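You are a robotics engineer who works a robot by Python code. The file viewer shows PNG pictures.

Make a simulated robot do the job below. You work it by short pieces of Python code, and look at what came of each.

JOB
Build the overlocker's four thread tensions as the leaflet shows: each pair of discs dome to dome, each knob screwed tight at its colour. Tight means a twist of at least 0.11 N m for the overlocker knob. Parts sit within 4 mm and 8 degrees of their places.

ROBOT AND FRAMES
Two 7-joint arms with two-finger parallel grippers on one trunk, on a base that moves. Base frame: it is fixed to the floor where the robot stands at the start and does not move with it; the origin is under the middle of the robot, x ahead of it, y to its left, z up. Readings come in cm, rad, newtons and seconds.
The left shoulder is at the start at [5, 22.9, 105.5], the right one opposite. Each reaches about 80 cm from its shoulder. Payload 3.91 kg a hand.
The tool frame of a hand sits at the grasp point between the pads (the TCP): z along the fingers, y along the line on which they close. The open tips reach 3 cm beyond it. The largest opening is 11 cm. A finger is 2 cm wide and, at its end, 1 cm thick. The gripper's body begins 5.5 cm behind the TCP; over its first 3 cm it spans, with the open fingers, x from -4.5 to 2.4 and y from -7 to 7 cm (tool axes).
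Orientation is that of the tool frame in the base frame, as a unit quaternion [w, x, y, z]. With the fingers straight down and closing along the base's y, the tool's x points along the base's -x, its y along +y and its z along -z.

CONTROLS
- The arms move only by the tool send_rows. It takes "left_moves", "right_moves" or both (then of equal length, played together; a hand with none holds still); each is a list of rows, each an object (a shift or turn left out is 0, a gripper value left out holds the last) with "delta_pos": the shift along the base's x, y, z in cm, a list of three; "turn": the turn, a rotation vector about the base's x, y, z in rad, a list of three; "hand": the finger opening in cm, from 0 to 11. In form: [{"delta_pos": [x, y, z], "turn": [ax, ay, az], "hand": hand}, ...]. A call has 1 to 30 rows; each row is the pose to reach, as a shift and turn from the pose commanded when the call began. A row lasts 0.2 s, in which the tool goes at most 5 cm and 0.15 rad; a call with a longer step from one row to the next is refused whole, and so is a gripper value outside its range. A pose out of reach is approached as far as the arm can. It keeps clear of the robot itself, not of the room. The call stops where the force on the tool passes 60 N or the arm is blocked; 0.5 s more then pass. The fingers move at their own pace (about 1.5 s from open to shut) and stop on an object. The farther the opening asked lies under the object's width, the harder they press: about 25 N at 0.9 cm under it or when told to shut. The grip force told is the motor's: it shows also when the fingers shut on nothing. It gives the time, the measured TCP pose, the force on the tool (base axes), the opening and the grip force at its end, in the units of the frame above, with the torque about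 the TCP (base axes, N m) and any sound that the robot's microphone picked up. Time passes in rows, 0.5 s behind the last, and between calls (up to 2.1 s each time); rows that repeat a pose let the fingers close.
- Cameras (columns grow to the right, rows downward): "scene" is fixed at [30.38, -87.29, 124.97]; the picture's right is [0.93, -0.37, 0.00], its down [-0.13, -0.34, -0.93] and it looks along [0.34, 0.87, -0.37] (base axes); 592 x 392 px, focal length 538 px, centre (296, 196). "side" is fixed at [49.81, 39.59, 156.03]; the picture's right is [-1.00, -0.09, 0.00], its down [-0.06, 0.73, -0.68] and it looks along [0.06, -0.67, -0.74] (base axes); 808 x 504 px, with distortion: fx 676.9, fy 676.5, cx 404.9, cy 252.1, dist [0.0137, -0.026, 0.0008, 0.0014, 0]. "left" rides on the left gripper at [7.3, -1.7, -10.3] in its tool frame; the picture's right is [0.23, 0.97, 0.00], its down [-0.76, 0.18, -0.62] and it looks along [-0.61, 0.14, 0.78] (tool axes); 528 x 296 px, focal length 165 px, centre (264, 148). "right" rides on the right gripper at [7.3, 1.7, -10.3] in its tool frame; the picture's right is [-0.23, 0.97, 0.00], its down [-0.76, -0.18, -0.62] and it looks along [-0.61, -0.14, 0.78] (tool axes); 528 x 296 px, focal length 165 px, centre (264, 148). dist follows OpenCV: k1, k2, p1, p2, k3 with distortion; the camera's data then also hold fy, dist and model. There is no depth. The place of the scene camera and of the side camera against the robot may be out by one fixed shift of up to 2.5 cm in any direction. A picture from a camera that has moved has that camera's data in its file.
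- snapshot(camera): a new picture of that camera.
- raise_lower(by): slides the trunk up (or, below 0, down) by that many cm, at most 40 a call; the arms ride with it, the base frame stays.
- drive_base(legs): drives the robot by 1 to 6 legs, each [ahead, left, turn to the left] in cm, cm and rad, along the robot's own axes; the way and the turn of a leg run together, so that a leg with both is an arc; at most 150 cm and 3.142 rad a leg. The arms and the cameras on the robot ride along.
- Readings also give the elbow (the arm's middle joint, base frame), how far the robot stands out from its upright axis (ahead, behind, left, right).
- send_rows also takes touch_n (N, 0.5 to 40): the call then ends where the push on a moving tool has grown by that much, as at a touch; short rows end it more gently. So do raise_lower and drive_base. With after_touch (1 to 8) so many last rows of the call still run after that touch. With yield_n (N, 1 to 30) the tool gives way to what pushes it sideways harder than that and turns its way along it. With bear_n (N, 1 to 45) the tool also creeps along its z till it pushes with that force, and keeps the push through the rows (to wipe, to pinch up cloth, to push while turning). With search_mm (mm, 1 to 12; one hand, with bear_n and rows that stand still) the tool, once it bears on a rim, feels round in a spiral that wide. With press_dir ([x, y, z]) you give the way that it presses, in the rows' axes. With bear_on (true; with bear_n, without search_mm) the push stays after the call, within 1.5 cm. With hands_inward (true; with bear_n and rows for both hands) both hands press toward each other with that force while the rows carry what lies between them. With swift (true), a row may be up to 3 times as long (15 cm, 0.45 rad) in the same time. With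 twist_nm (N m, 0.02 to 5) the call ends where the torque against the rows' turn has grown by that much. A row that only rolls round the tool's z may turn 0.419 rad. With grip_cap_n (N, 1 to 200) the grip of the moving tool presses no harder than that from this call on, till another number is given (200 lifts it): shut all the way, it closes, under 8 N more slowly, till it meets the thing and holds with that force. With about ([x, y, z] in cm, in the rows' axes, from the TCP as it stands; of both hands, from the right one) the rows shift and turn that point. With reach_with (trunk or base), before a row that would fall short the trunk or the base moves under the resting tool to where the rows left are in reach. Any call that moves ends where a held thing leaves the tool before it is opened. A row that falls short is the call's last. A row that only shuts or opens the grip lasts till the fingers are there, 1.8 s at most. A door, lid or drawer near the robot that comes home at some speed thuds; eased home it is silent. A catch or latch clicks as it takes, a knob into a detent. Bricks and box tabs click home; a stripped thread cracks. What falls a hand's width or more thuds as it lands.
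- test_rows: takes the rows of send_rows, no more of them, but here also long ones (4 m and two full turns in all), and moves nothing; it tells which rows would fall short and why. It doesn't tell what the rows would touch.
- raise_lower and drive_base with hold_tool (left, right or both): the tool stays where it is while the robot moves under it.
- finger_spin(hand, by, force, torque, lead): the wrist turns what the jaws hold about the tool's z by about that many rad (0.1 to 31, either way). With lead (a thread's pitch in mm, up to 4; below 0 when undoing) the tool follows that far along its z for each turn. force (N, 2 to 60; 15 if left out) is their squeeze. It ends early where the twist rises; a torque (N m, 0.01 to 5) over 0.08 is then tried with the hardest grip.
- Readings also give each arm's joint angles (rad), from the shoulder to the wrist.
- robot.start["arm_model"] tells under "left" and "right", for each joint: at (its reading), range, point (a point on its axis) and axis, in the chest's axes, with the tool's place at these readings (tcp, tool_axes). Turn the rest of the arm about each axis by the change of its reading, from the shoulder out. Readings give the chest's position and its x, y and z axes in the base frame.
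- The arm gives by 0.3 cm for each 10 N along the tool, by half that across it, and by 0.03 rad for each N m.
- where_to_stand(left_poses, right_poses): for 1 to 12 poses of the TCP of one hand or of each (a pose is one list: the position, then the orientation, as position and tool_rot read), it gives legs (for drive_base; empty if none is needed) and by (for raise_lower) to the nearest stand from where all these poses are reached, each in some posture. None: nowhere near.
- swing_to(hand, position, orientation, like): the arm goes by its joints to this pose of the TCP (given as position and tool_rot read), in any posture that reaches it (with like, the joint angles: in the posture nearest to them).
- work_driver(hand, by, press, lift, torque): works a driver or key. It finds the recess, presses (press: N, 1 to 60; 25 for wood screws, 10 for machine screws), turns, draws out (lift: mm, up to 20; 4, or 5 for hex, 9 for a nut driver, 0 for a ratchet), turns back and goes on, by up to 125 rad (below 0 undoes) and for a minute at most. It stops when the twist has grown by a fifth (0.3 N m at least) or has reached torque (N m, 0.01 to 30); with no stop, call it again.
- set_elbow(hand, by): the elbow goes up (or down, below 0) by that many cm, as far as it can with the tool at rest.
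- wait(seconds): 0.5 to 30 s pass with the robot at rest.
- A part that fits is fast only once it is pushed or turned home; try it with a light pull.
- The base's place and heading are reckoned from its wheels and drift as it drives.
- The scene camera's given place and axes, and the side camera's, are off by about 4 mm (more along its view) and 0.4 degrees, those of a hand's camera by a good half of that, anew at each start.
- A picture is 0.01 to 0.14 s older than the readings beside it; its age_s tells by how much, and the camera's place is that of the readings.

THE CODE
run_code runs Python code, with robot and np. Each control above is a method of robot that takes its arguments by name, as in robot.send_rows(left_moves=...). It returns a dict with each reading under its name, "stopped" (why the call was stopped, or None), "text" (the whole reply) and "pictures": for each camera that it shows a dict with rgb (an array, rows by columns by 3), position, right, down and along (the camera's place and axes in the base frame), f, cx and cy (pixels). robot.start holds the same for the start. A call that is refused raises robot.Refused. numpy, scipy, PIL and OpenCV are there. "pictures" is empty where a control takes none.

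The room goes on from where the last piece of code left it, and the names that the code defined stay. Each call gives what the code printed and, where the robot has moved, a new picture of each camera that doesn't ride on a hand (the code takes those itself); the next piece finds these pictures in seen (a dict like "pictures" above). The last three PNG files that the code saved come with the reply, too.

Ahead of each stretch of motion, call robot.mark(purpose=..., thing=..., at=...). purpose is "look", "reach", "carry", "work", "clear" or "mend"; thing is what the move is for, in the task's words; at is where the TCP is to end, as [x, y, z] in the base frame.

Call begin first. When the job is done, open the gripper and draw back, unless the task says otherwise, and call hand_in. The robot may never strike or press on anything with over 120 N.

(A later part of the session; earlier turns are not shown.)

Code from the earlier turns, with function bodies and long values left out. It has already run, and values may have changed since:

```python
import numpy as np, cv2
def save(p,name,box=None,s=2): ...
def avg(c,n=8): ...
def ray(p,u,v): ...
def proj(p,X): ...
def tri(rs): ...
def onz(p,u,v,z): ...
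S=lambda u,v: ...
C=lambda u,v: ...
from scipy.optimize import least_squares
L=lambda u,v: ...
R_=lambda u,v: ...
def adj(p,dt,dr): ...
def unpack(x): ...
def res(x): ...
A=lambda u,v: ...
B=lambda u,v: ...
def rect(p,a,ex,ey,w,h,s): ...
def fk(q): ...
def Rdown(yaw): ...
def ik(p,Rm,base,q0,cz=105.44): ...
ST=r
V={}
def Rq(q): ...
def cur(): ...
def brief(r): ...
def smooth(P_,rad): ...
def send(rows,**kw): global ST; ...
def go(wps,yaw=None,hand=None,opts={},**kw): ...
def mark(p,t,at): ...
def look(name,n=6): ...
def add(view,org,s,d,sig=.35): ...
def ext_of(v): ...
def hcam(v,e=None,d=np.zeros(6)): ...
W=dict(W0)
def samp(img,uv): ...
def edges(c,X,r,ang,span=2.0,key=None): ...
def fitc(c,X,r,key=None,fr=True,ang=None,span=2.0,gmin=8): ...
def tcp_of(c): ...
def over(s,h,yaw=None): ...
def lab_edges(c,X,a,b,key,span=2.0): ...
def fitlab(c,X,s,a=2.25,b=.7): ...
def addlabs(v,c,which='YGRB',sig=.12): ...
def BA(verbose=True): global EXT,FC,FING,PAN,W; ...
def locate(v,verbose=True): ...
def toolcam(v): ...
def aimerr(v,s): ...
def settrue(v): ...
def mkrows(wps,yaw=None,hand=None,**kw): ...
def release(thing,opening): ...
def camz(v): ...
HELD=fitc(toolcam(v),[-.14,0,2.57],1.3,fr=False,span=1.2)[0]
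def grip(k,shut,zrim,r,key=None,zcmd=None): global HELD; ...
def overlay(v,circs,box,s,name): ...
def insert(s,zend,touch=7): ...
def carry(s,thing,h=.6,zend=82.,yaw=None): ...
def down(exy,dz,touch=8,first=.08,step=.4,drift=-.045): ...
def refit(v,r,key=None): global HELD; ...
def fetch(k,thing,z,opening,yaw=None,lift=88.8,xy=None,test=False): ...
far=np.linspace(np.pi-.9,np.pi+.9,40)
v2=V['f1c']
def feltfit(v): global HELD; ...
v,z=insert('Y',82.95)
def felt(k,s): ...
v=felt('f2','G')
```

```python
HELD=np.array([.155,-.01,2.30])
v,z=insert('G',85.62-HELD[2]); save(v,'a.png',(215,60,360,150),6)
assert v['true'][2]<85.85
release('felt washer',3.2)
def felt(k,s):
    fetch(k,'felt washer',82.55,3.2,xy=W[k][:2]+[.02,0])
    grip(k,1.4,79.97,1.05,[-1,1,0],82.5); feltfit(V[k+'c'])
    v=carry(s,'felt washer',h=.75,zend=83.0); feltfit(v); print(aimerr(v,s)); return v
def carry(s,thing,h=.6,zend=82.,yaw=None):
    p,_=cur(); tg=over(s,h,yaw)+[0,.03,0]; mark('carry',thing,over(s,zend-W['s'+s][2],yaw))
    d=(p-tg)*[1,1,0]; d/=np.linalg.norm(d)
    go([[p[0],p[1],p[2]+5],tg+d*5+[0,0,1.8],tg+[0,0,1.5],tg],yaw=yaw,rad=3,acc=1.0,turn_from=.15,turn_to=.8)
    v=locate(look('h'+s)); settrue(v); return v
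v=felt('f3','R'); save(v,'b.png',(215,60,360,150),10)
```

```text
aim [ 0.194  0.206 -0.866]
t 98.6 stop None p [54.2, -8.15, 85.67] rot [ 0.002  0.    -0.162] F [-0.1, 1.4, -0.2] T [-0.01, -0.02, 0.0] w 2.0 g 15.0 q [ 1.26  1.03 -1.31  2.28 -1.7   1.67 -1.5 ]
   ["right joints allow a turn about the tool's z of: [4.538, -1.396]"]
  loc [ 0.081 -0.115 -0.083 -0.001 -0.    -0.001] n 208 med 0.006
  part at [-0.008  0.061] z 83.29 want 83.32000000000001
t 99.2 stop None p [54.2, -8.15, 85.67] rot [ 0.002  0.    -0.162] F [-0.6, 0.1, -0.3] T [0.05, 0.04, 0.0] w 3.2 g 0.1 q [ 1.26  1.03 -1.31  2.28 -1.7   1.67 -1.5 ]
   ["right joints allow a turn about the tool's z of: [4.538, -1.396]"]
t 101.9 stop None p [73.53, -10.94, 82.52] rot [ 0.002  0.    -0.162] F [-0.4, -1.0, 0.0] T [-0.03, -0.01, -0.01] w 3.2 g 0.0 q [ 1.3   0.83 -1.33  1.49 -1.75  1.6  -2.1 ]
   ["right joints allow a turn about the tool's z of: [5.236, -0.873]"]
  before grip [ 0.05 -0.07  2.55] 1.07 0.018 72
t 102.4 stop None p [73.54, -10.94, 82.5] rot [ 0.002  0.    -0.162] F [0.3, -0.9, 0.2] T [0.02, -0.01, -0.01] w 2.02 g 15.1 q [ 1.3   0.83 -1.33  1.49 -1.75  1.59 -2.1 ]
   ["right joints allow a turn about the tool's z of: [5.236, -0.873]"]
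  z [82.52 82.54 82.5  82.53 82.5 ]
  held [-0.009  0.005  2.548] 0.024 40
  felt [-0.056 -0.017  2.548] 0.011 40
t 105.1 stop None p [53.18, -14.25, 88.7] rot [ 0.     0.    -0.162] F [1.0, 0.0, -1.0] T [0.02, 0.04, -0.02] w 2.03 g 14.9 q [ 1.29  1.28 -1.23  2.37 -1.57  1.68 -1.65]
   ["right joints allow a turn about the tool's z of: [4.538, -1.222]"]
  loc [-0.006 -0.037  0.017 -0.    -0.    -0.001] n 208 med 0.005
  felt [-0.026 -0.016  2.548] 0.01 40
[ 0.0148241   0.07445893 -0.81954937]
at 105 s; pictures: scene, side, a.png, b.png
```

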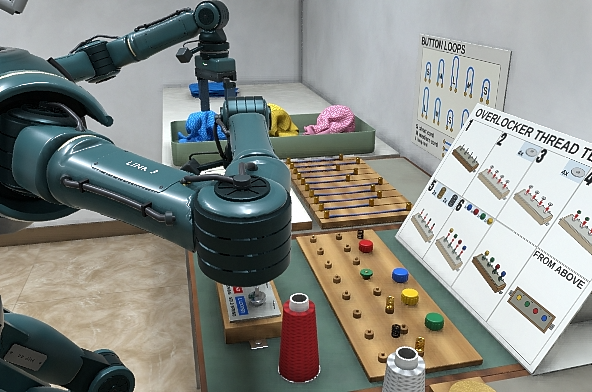

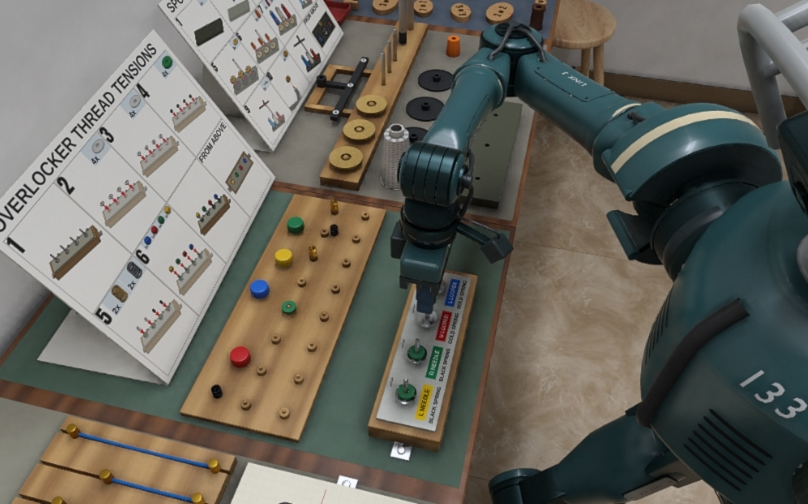

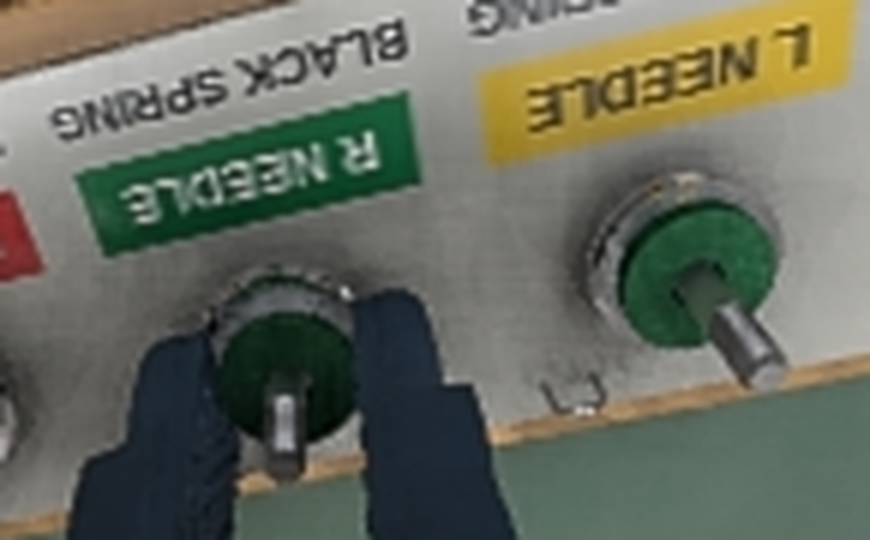

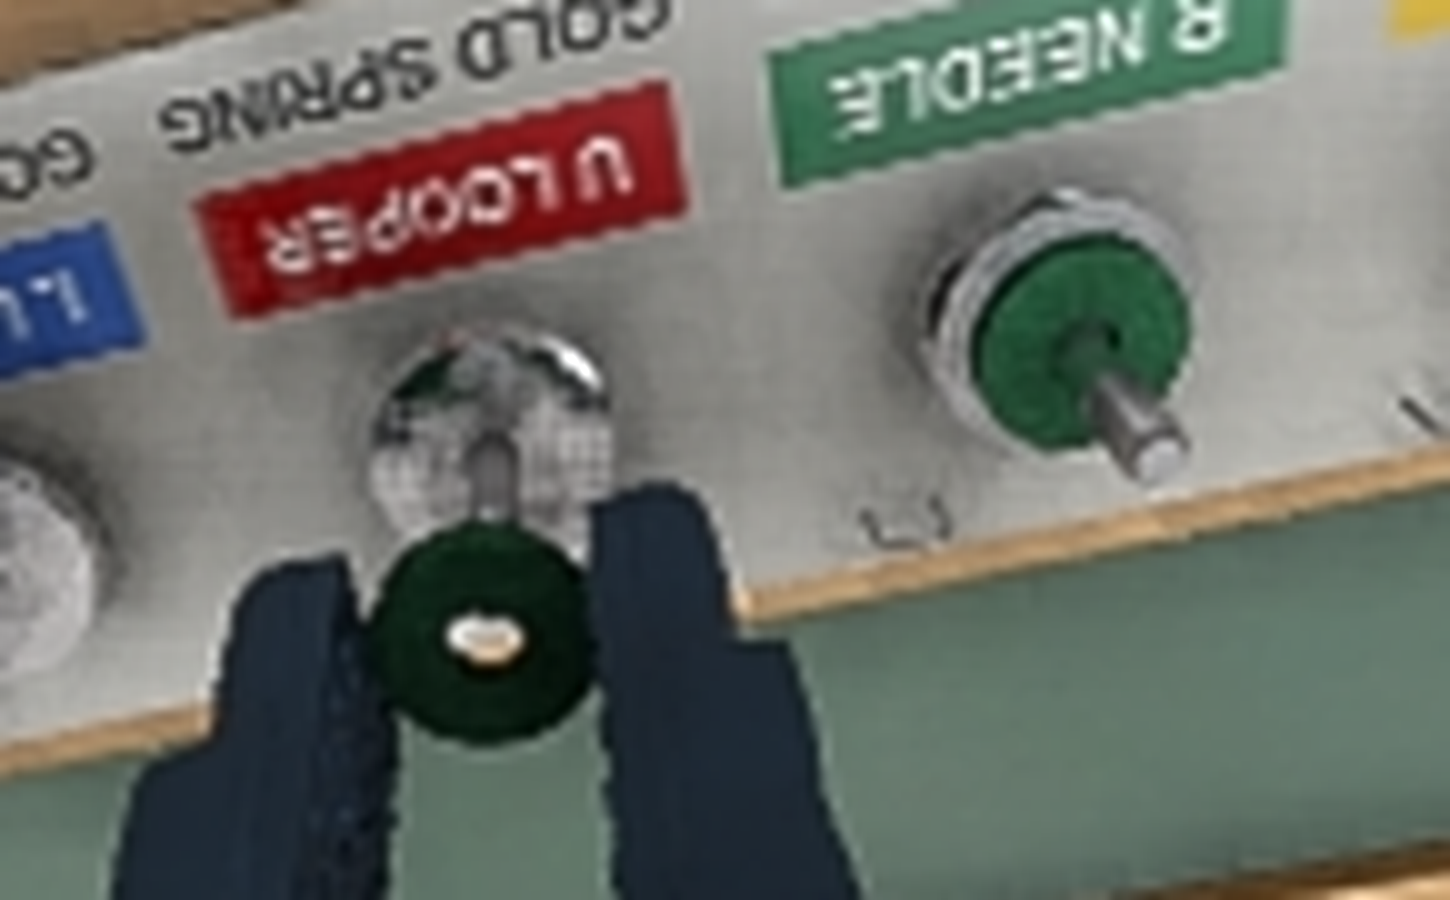

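```python
v,z=insert('R',85.62-HELD[2]); save(v,'a.png',(215,60,360,150),6)
assert v['true'][2]<85.85
release('felt washer',3.2)
v=felt('f4','B'); save(v,'b.png',(215,60,360,150),8)
save(V['f4c'],'c.png',(130,90,400,190),6)
```

```text
aim [ 0.015  0.074 -0.82 ]
t 106.8 stop stopped in row 6 (right hand): the force on the tool changed by as much as was asked; the commanded pose now lies on the row's line, as far along as the tool got p [53.09, -14.13, 88.25] rot [ 0.     0.    -0.162] F [-0.3, -1.4, 1.3] T [-0.03, -0.01, 0.01] w 2.03 g 14.7 q [ 1.28  1.27 -1.24  2.37 -1.59  1.67 -1.64]
   ["right joints allow a turn about the tool's z of: [4.538, -1.222]", "stopped in row 6 (right hand): the force on the tool changed by as much as was asked; the commanded pose now lies on the row's line, as far along as the tool got"]
  loc [ 0.131  0.009 -0.029 -0.    -0.    -0.001] n 208 med 0.005
  part at [0.033 0.092] z 85.67 want 83.072
Traceback (most recent call last):
  File "code38", line 3, in <module>
    assert v['true'][2]<85.85
           ^^^^^^^^^^^^^^^^^^
AssertionError
at 107 s; pictures: scene, side, a.png
```

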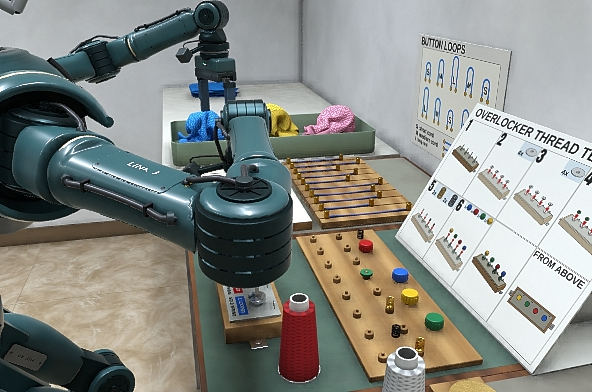

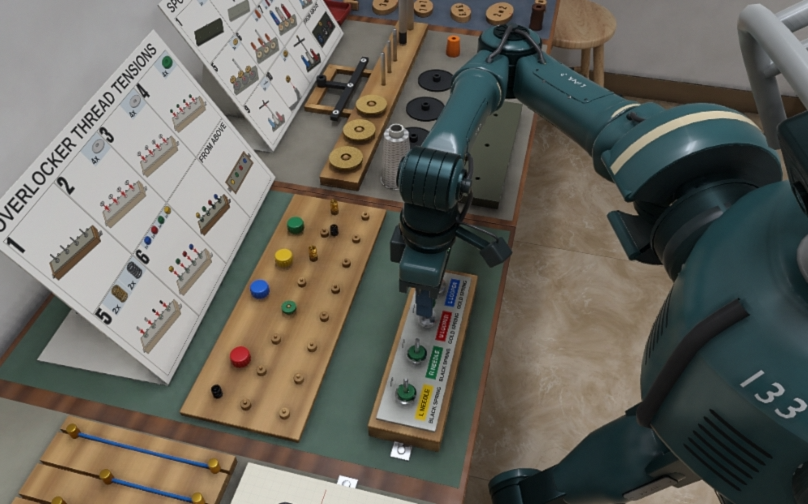

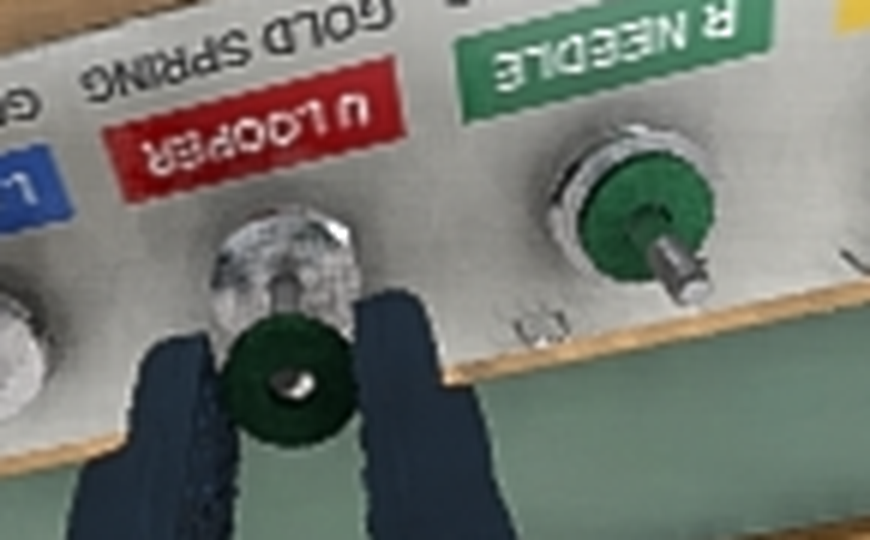

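```python
feltfit(v); e=aimerr(v,'R'); print(e)
mark('mend','felt washer',[*(v['true']+e)[:2],85.62])
def down2(e,dz,up=.08,touch=7):
    rows=[{'delta_pos':[float(e[0]*.5),float(e[1]*.5),up]},{'delta_pos':[float(e[0]),float(e[1]),up]}]; z=-up
    for s in [.12,.2,.25,.3]+[.4]*30:
        if z>=dz-1e-6: break
        z=min(dz,z+s); rows.append({'delta_pos':[float(e[0]),float(e[1]),-float(z)]})
    return send(rows,touch_n=touch)
down2(e,v['true'][2]-85.62)
v=locate(look('iR',4)); settrue(v); print(aimerr(v,'R'),v['true']); save(v,'a.png',(215,60,360,150),6)
```

```text
felt [-0.03  -0.015  2.548] 0.011 40
[-0.03699231 -0.09179373 -0.32311518]
t 109.3 stop None p [53.11, -14.23, 85.68] rot [ 0.     0.002 -0.162] F [0.2, -0.5, 0.4] T [-0.02, 0.01, -0.01] w 2.03 g 15.7 q [ 1.22  1.28 -1.28  2.37 -1.68  1.61 -1.66]
   ["right joints allow a turn about the tool's z of: [4.538, -1.222]"]
  loc [ 0.143 -0.038 -0.16  -0.    -0.    -0.001] n 208 med 0.005
[-0.06470415  0.05491003  2.37785789] [ 53.25334911 -14.26792284  85.51961519]
at 109 s; pictures: scene, side, a.png
```

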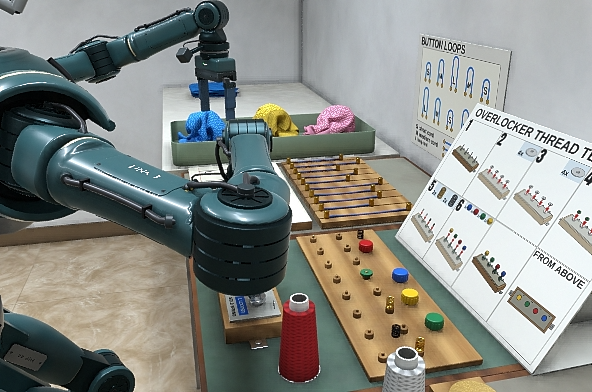

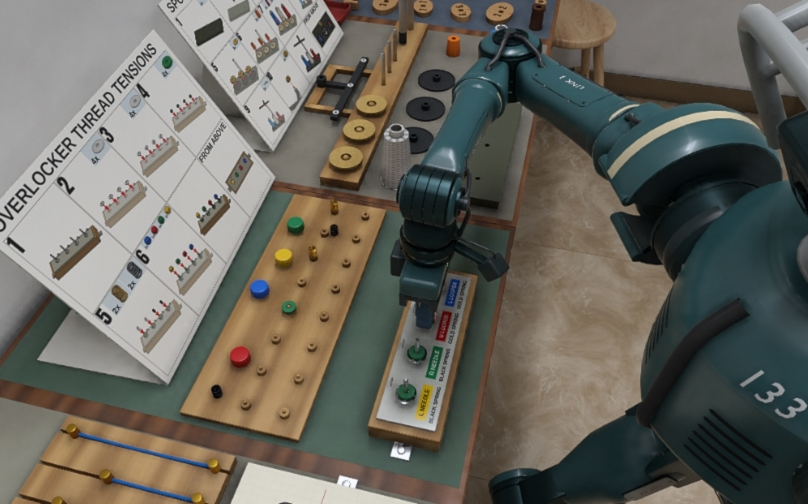

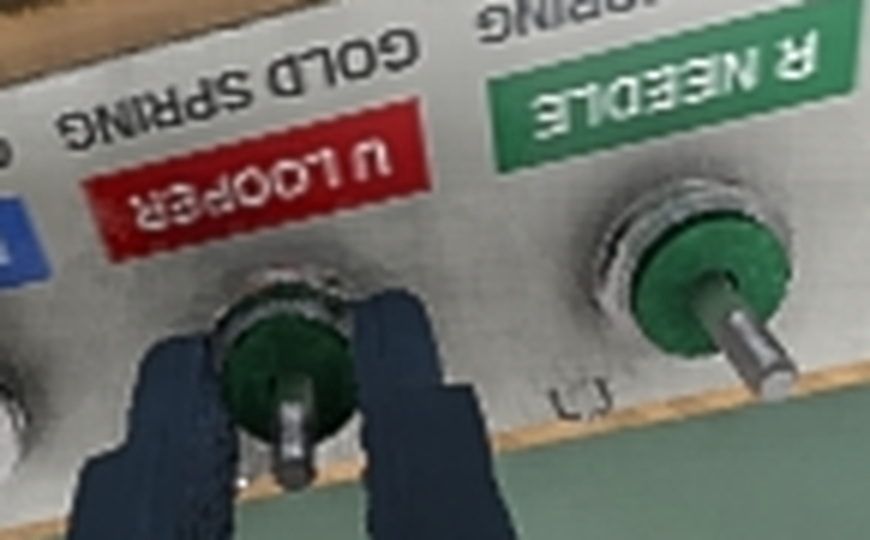

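```python
def insert(s,zend,touch=7):
    v0=V['h'+s]; v=locate(look('h'+s)); print('  settled by',(v['true']-v0['true']).round(3)); e=aimerr(v,s); print('  aim',e.round(3)); assert np.abs(e[:2]).max()<.4
    zr=(v['true']+v['Rt']@HELD)[2]
    down(e[:2],zr-zend,touch=touch)
    v=locate(look('i'+s,4)); settrue(v); h=v['true']+v['Rt']@HELD; print('  part at',(h-W['s'+s])[:2].round(3),'z',h[2].round(2),'want',zend)
    return v,h[2]
release('felt washer',3.2)
v=felt('f4','B'); save(v,'b.png',(215,60,360,150),8)
save(V['f4c'],'c.png',(130,90,400,190),6)
```

```text
t 109.9 stop None p [53.11, -14.24, 85.67] rot [ 0.     0.002 -0.162] F [0.5, 0.0, 0.6] T [0.03, 0.02, -0.01] w 3.21 g 0.1 q [ 1.22  1.28 -1.28  2.37 -1.68  1.61 -1.66]
   ["right joints allow a turn about the tool's z of: [4.538, -1.222]"]
t 112.5 stop None p [72.6, -16.1, 82.62] rot [ 0.     0.002 -0.162] F [-0.2, 0.7, 1.1] T [-0.01, -0.02, 0.0] w 3.21 g 0.0 q [ 1.26  0.97 -1.3   1.56 -1.74  1.58 -2.17]
   ["right joints allow a turn about the tool's z of: [5.236, -0.698]"]
  before grip [-0.11 -0.11  2.55] 1.07 0.022 72
t 113.7 stop None p [72.6, -16.1, 82.62] rot [ 0.     0.002 -0.162] F [-0.4, 0.1, -0.1] T [-0.03, 0.04, 0.0] w 2.03 g 15.2 q [ 1.26  0.97 -1.3   1.56 -1.74  1.58 -2.17]
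   ["right joints allow a turn about the tool's z of: [5.236, -0.698]"]
  z [82.62 82.43 82.62 82.43 82.5 ]
  held [-0.141  0.     2.55 ] 0.033 49
  felt [-0.19  -0.015  2.55 ] 0.011 40
t 116.4 stop None p [52.23, -20.12, 88.91] rot [ 0.     0.002 -0.162] F [0.1, 0.5, 0.7] T [-0.03, -0.01, 0.03] w 2.03 g 15.1 q [ 1.24  1.52 -1.18  2.4  -1.54  1.62 -1.85]
   ["right joints allow a turn about the tool's z of: [4.712, -1.047]"]
  loc [ 0.107  0.001 -0.112 -0.001 -0.    -0.001] n 208 med 0.006
  felt [-0.174 -0.013  2.55 ] 0.011 40
[-0.21347483  0.0070986  -0.8986515 ]
at 116 s; pictures: scene, side, b.png, c.png
```

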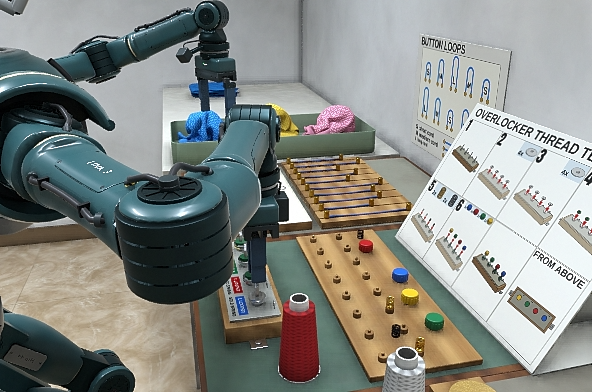

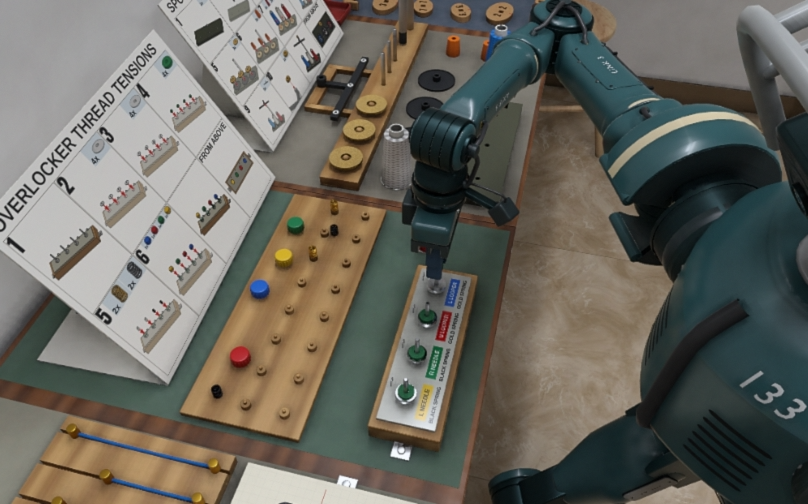

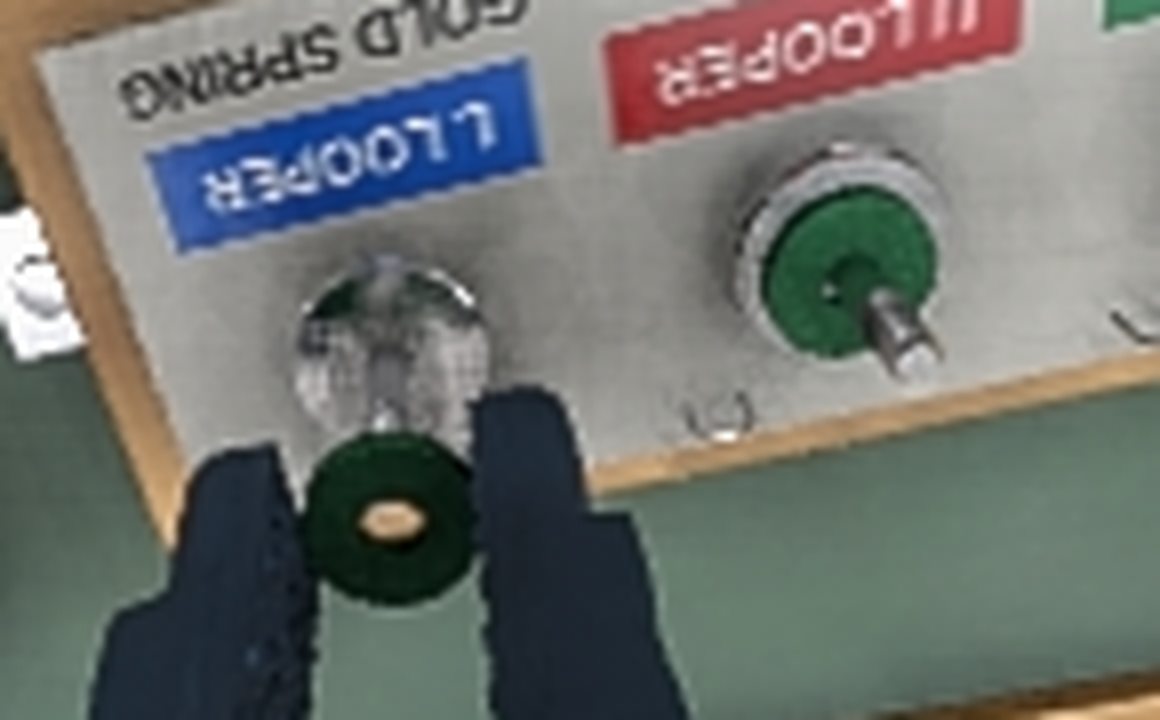

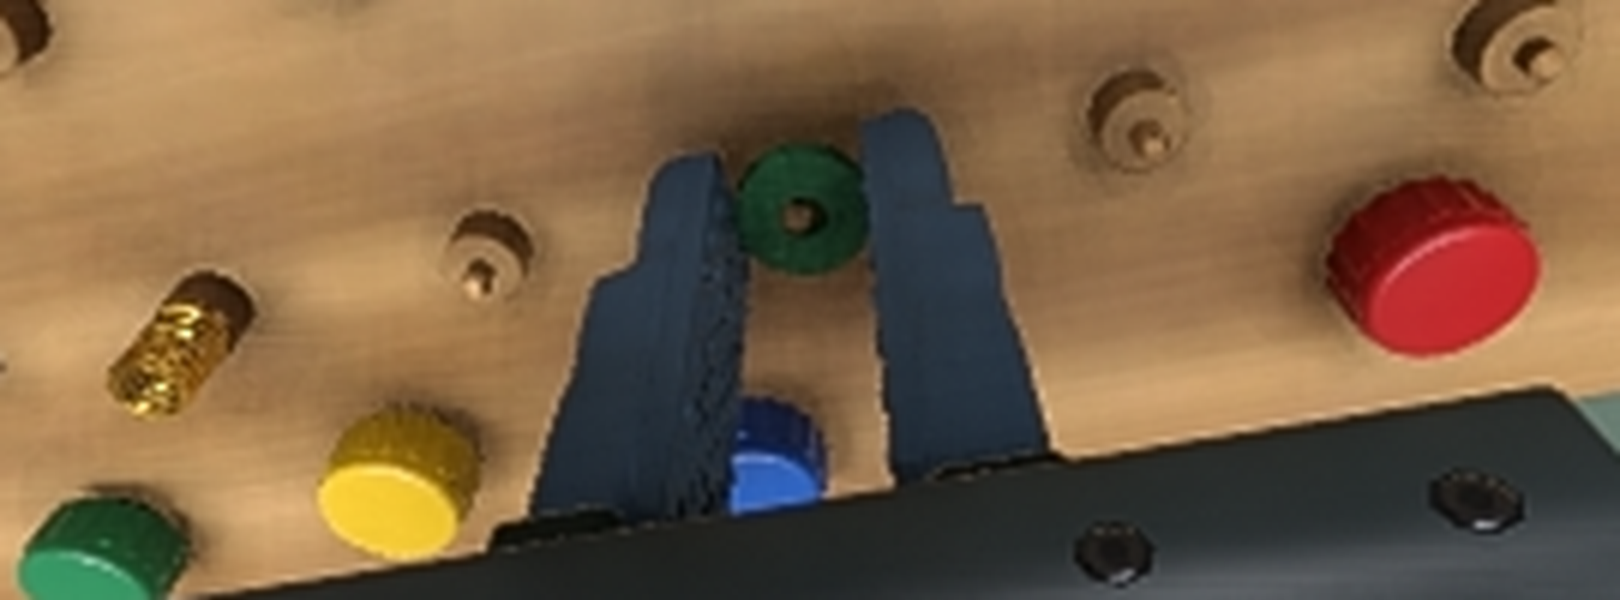

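```python
v,z=insert('B',85.62-HELD[2]); save(v,'a.png',(215,60,360,150),6)
assert v['true'][2]<85.85
release('felt washer',3.2)
save(V['d8c'],'b.png',(250,125,400,180),10)
save(V['f1o'],'c.png',(230,130,310,180),14)
```

```text
loc [ 0.005 -0.002 -0.011 -0.001 -0.    -0.001] n 208 med 0.006
  settled by [ 0.005 -0.002 -0.011]
  aim [-0.218  0.008 -0.888]
t 118.8 stop None p [51.9, -20.06, 85.64] rot [ 0.     0.002 -0.162] F [-0.4, -0.5, 1.9] T [-0.01, -0.03, 0.01] w 2.03 g 15.8 q [ 1.16  1.53 -1.24  2.41 -1.65  1.52 -1.85]
   ["right joints allow a turn about the tool's z of: [4.712, -1.047]"]
  loc [ 0.15  -0.085 -0.12  -0.    -0.    -0.001] n 201 med 0.006
  part at [-0.074 -0.03 ] z 82.97 want 83.07
t 119.4 stop None p [51.9, -20.04, 85.64] rot [ 0.     0.002 -0.162] F [0.2, 0.2, 0.8] T [0.02, -0.02, -0.03] w 3.21 g 0.0 q [ 1.16  1.53 -1.24  2.41 -1.65  1.52 -1.85]
   ["right joints allow a turn about the tool's z of: [4.712, -1.047]"]
at 119 s; pictures: scene, side, a.png, b.png, c.png
```

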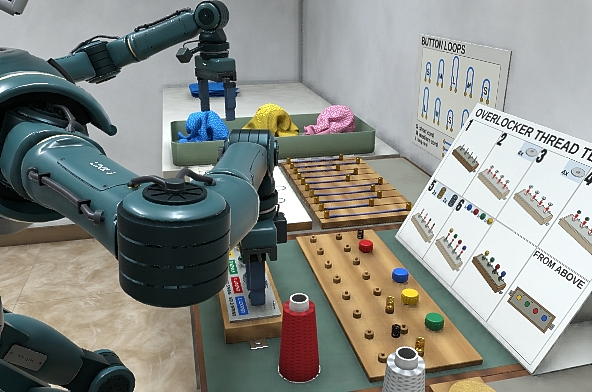

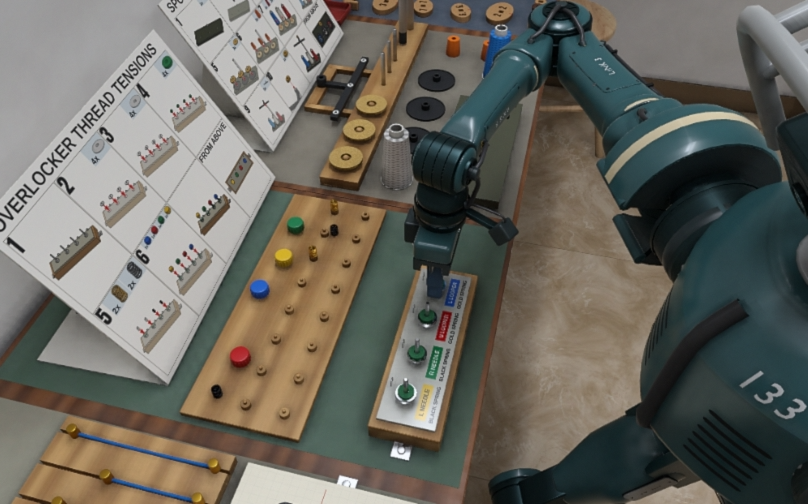

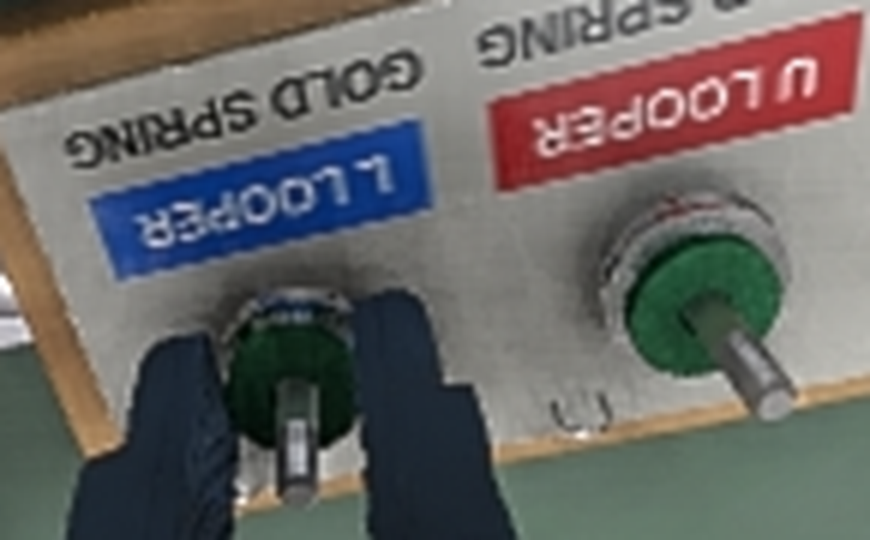

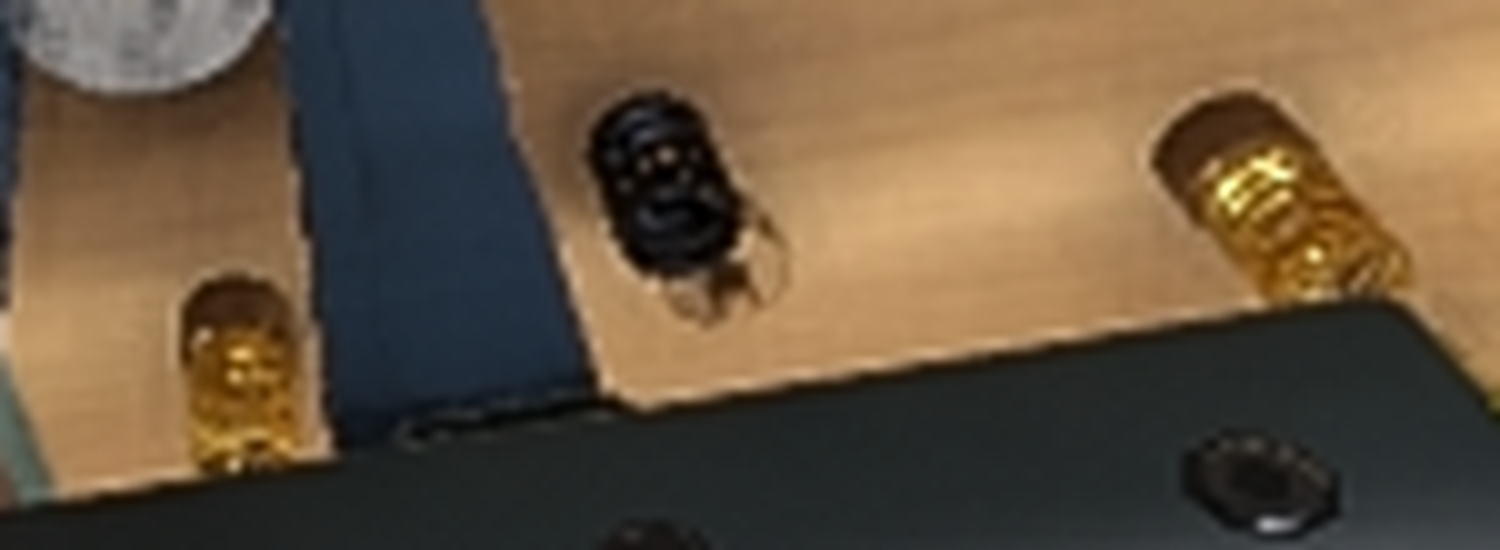

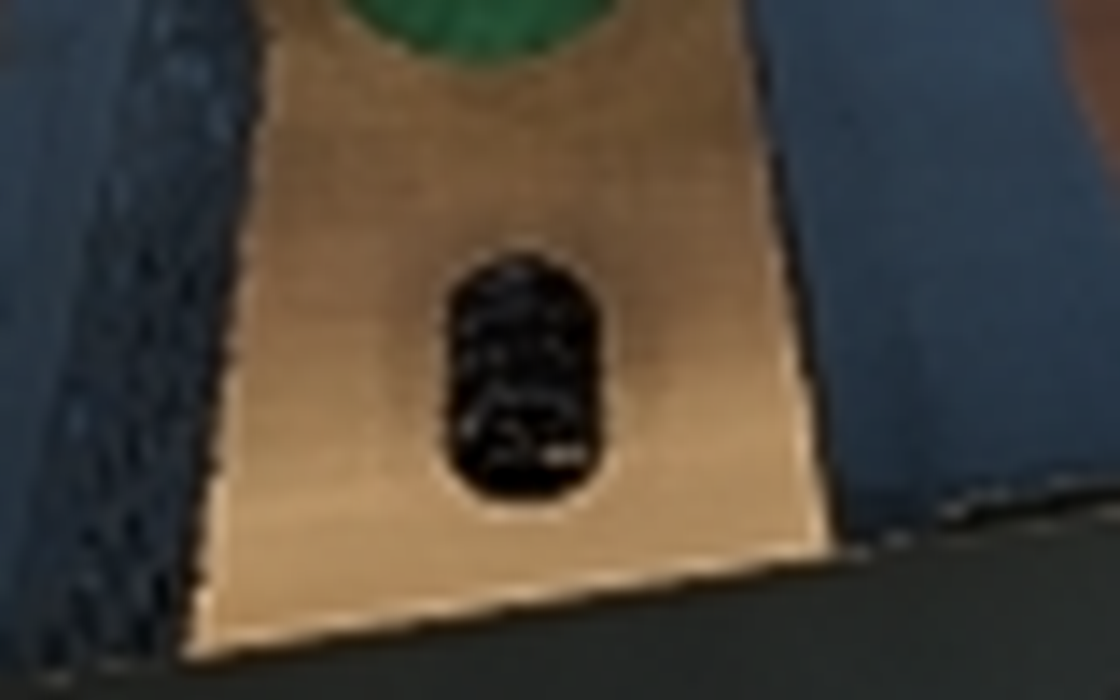

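```python
A_=np.linspace(0,2*np.pi,90,endpoint=False)
def cylpts(c,x):
    ring=np.c_[x[0]+x[4]*np.cos(A_),x[1]+x[4]*np.sin(A_)]; return proj(c,np.r_[np.c_[ring,np.full(90,x[2])],np.c_[ring,np.full(90,x[3])]])
def sil(c,x,key,span,gmin=8):
    h=cv2.convexHull(cylpts(c,x).astype(np.float32))[:,0].astype(float); h=np.r_[h,h[:1]]; s=np.r_[0,np.cumsum(np.linalg.norm(np.diff(h,axis=0),axis=1))]
    t=np.linspace(0,s[-1],70,endpoint=False); f=lambda t:np.c_[np.interp(t%s[-1],s,h[:,0]),np.interp(t%s[-1],s,h[:,1])]
    u=f(t); d=f(t+.4)-f(t-.4); n=np.c_[d[:,1],-d[:,0]]; n/=np.linalg.norm(n,axis=1)[:,None]; n*=np.sign(((u-u.mean(0))*n).sum(1))[:,None]
    ss=np.arange(-span,span+.01,.1); I=samp(c['rgb'],u[:,None]+ss[None,:,None]*n[:,None]); g=-(np.gradient(I,axis=1)*10)@np.array(key,float); j=g.argmax(1); ok=(j>0)&(j<len(ss)-1)&(g.max(1)>gmin)
    return (u+ss[j][:,None]*n)[ok],n[ok]
def fitcyl(cams,x,key,sig,span=2.5,mask=None):
    x=np.array(x,float); x0=x.copy()
    for it in range(4):
        D=[sil(c,x,key,span if it==0 else 1.4) for c in cams]
        if mask: D=[(E[mask(E,n)],n[mask(E,n)]) for E,n in D]
        def f(x): return np.concatenate([((E*n).sum(1)-(cylpts(c,x)@n.T).max(0))/.25 for c,(E,n) in zip(cams,D)]+[(x-x0)/sig])
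        o=least_squares(f,x,loss='cauchy'); x=o.x
    return x,round(float(np.median(np.abs(o.fun)))*.25,2),[len(d[0]) for d in D]
DARK=[-.6,-.4,0]; BIG=np.array([1,1,.3,.3,.2])
sdc=dict(FC['side'],rgb=avg('side',4)['rgb'])
for k,vs in[('b1',['f1o','f1c','d1h']),('b2',['d8o','d8c','d1h','d7o','d6o'])]:
    x0=[*W[k][:2],78.72,80.35,.58]
    print(k,fitcyl([hcam(V[v]) for v in vs]+[sdc,FC['scene']],x0,DARK,BIG))
    for v in vs: print('  ',v,fitcyl([hcam(V[v])],x0,DARK,np.array([1,1,.01,.3,.2])))
for k,key,vs in[('kr',[0,-1,0],['f4o','f3o','d3o']),('kb',[-1,0,.5],['d8o','d7o','f3o']),('ky',[0,0,-1],['f4o','d1h']),('kg',[-1,0,0],['d1h','f4o'])]:
    print(k,fitcyl([hcam(V[v]) for v in vs]+[sdc,FC['scene']],[*W[k][:2],78.9,80.5,1.3],key,BIG))
    print('   fixed',fitcyl([sdc,FC['scene']],[*W[k][:2],78.9,80.5,1.3],key,BIG))
```

```text
b1 (array([79.19952898, -2.06979214, 78.89083457, 80.37706875,  0.58813379]), 0.11, [70, 70, 70, 70, 70])
   f1o (array([79.35504452, -2.13460676, 78.72012013, 80.23006396,  0.5905537 ]), 0.09, [70])
   f1c (array([79.41700873, -2.15648925, 78.72012519, 80.23042961,  0.59519614]), 0.1, [70])
   d1h (array([79.33344858, -2.11276118, 78.72013258, 80.21451099,  0.59658233]), 0.1, [70])
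b2 (array([ 68.85778463, -31.97246167,  78.84801466,  80.31977045,
         0.59447924]), 0.11, [39, 70, 69, 68, 0, 70, 70])
   d8o (array([ 68.85459865, -31.91127691,  78.72006101,  80.28282106,
         0.53551827]), 0.11, [43])
   d8c (array([ 68.97847092, -31.95319558,  78.72013844,  80.18940735,
         0.60791168]), 0.11, [70])
   d1h (array([ 68.92366056, -32.20045766,  78.7201592 ,  80.23390517,
         0.58809459]), 0.1, [70])
   d7o (array([ 68.953481  , -32.02582465,  78.72011037,  80.24041688,
         0.59274162]), 0.09, [68])
   d6o (array([ 68.69548776, -32.04966503,  78.72      ,  80.34999989,
         0.57201893]), 0.01, [1])
kr (array([77.48563623, -7.37001303, 79.1084047 , 80.36099761,  1.28993924]), 0.2, [69, 39, 9, 70, 70])
   fixed (array([77.46876217, -7.333962  , 79.12094368, 80.47826751,  1.25031575]), 0.2, [70, 70])
kb (array([ 77.60035588, -19.01147317,  79.14149954,  80.39297882,
         1.29121024]), 0.23, [69, 21, 30, 70, 70])
   fixed (array([ 77.60549828, -18.98895649,  79.17376579,  80.38420131,
         1.29107133]), 0.19, [70, 69])
ky (array([ 75.42745869, -25.3258162 ,  78.93738779,  80.26257178,
         1.32657699]), 0.41, [58, 66, 58, 61])
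   fixed (array([ 75.48473152, -25.2033978 ,  78.9192355 ,  80.14841809,
         1.31892732]), 0.27, [58, 66])
kg (array([ 75.02468683, -32.28686258,  79.12861063,  80.41016979,
         1.28211996]), 0.21, [70, 65, 69, 70])
   fixed (array([ 75.02036545, -32.27568261,  79.14883679,  80.37829005,
         1.28997115]), 0.11, [68, 69])
at 119 s; pictures: none, as the robot has not moved
```

```python
W['b1']=np.array([79.22,-2.08,80.35]);W['b2']=np.array([68.88,-31.98,80.35]);W['g1']=np.array([71.15,-26.44,81.13]);W['g2']=np.array([69.56,-36.71,81.13])
fetch('g2','gold spring',83.1,2.4)
v=look('g2o',4); print(camz(v)); c=hcam(v)
overlay(v,[(c,[*W['g2'][:2],81.13],.585,(255,0,0)),(c,[*W['g2'][:2],79.62],.585,(0,255,255))],(239,100,289,154),16,'b.png')
```

```text
t 122.3 stop None p [69.46, -36.66, 83.11] rot [ 0.     0.002 -0.162] F [0.8, -0.7, 0.4] T [-0.02, 0.01, -0.01] w 2.44 g 0.0 q [ 1.09  1.4  -1.17  1.51 -1.64  1.49 -2.64]
   ["right joints allow a turn about the tool's z of: [5.585, -0.349]"]
83.13000000000001
at 122 s; pictures: scene, side, b.png
```

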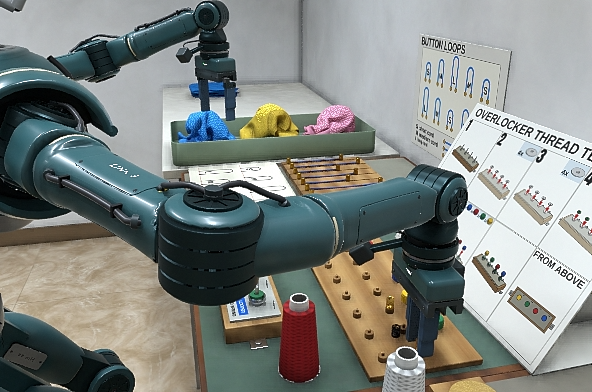

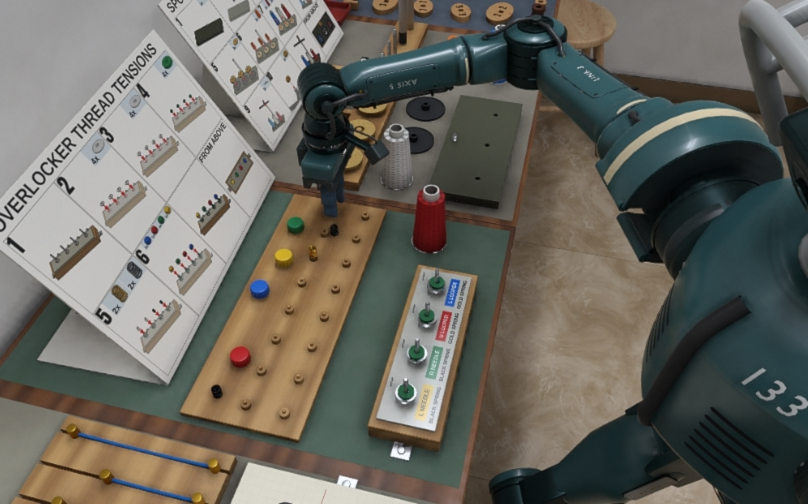

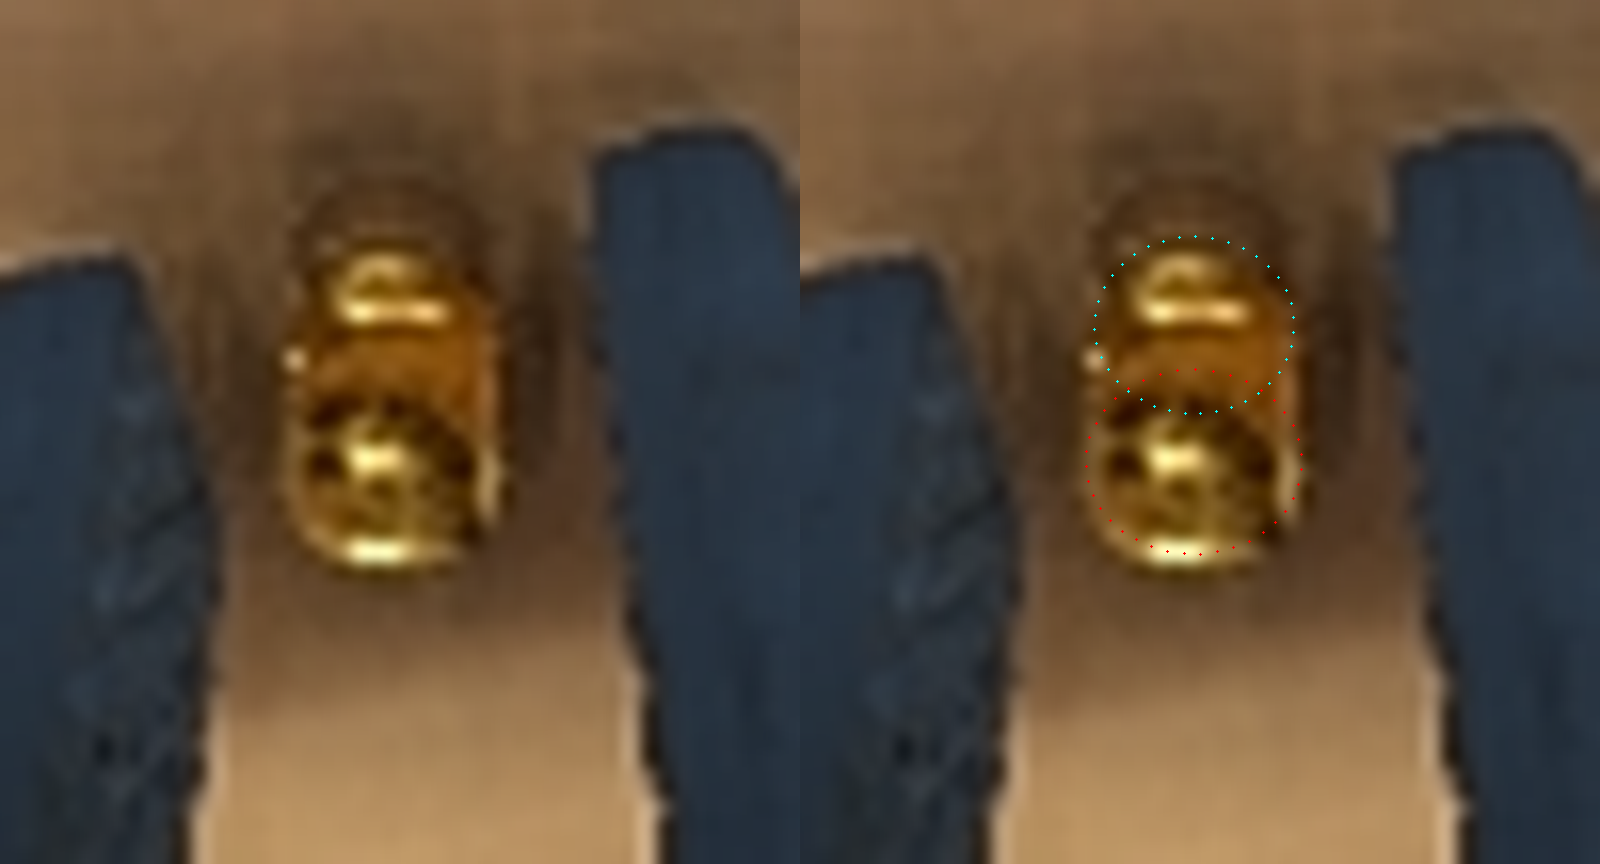

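```python
def gripc(k,shut,zbot,zcmd,x=0.):
    global HELD
    v0=V[k+'o']; send([{'hand':shut}]); v=look(k+'c',4); zs=[v0['tcp'][2],camz(v0),v['tcp'][2],camz(v),zcmd]; print('  z',np.round(zs,2))
    ST['right_position']=[*np.mean([v['tcp'][:2],v0['tcp'][:2]],0),np.mean(zs)]; HELD=np.array([x,-.01,np.mean(zs)-zbot])
def cylheld(v,hgt,r,key,sig=(1,1,.002,.15,.02),nx=.8):
    tc=toolcam(v); x,e,n=fitcyl([tc],[HELD[0],HELD[1],HELD[2],HELD[2]-hgt,r],key,np.array(sig),mask=lambda E,n:np.abs(n[:,0])<nx); print('  cyl',x.round(3),'len',round(x[2]-x[3],2),e,n); return x
def showcyl(v,x,s,name,box=(239,95,289,149)):
    tc=toolcam(v); overlay(v,[(v['cam'],W['s'+s],.25,(255,0,0)),(tc,[x[0],x[1],x[2]],x[4],(0,255,255)),(tc,[x[0],x[1],x[3]],x[4],(255,0,255))],box,16,name)
gripc('g2',.55,79.62,83.1,-.13)
v=carry('B','gold spring',h=.5,zend=82.75)
x=cylheld(v,1.55,.585,[.5,0,-1]); showcyl(v,x,'B','b.png'); print(aimerr(v,'B'))
```

```text
t 123.0 stop None p [69.45, -36.68, 83.1] rot [ 0.     0.002 -0.162] F [-0.1, -0.1, 0.2] T [0.0, 0.02, -0.03] w 1.19 g 14.4 q [ 1.09  1.4  -1.17  1.51 -1.64  1.49 -2.64]
   ["right joints allow a turn about the tool's z of: [5.585, -0.349]"]
  z [83.11 83.13 83.1  83.12 83.1 ]
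t 125.6 stop None p [52.2, -20.03, 89.43] rot [ 0.     0.002 -0.162] F [0.3, 0.3, -0.4] T [-0.03, 0.02, 0.04] w 1.19 g 14.5 q [ 1.12  1.52 -1.06  2.41 -1.54  1.62 -1.85]
   ["right joints allow a turn about the tool's z of: [4.712, -1.047]"]
  loc [-0.03  -0.097 -0.125 -0.001 -0.    -0.001] n 208 med 0.005
  cyl [-0.193 -0.027  3.492  1.972  0.575] len 1.52 0.14 [30]
[-0.00083518  0.00339621 -0.46343815]
at 126 s; pictures: scene, side, b.png
```

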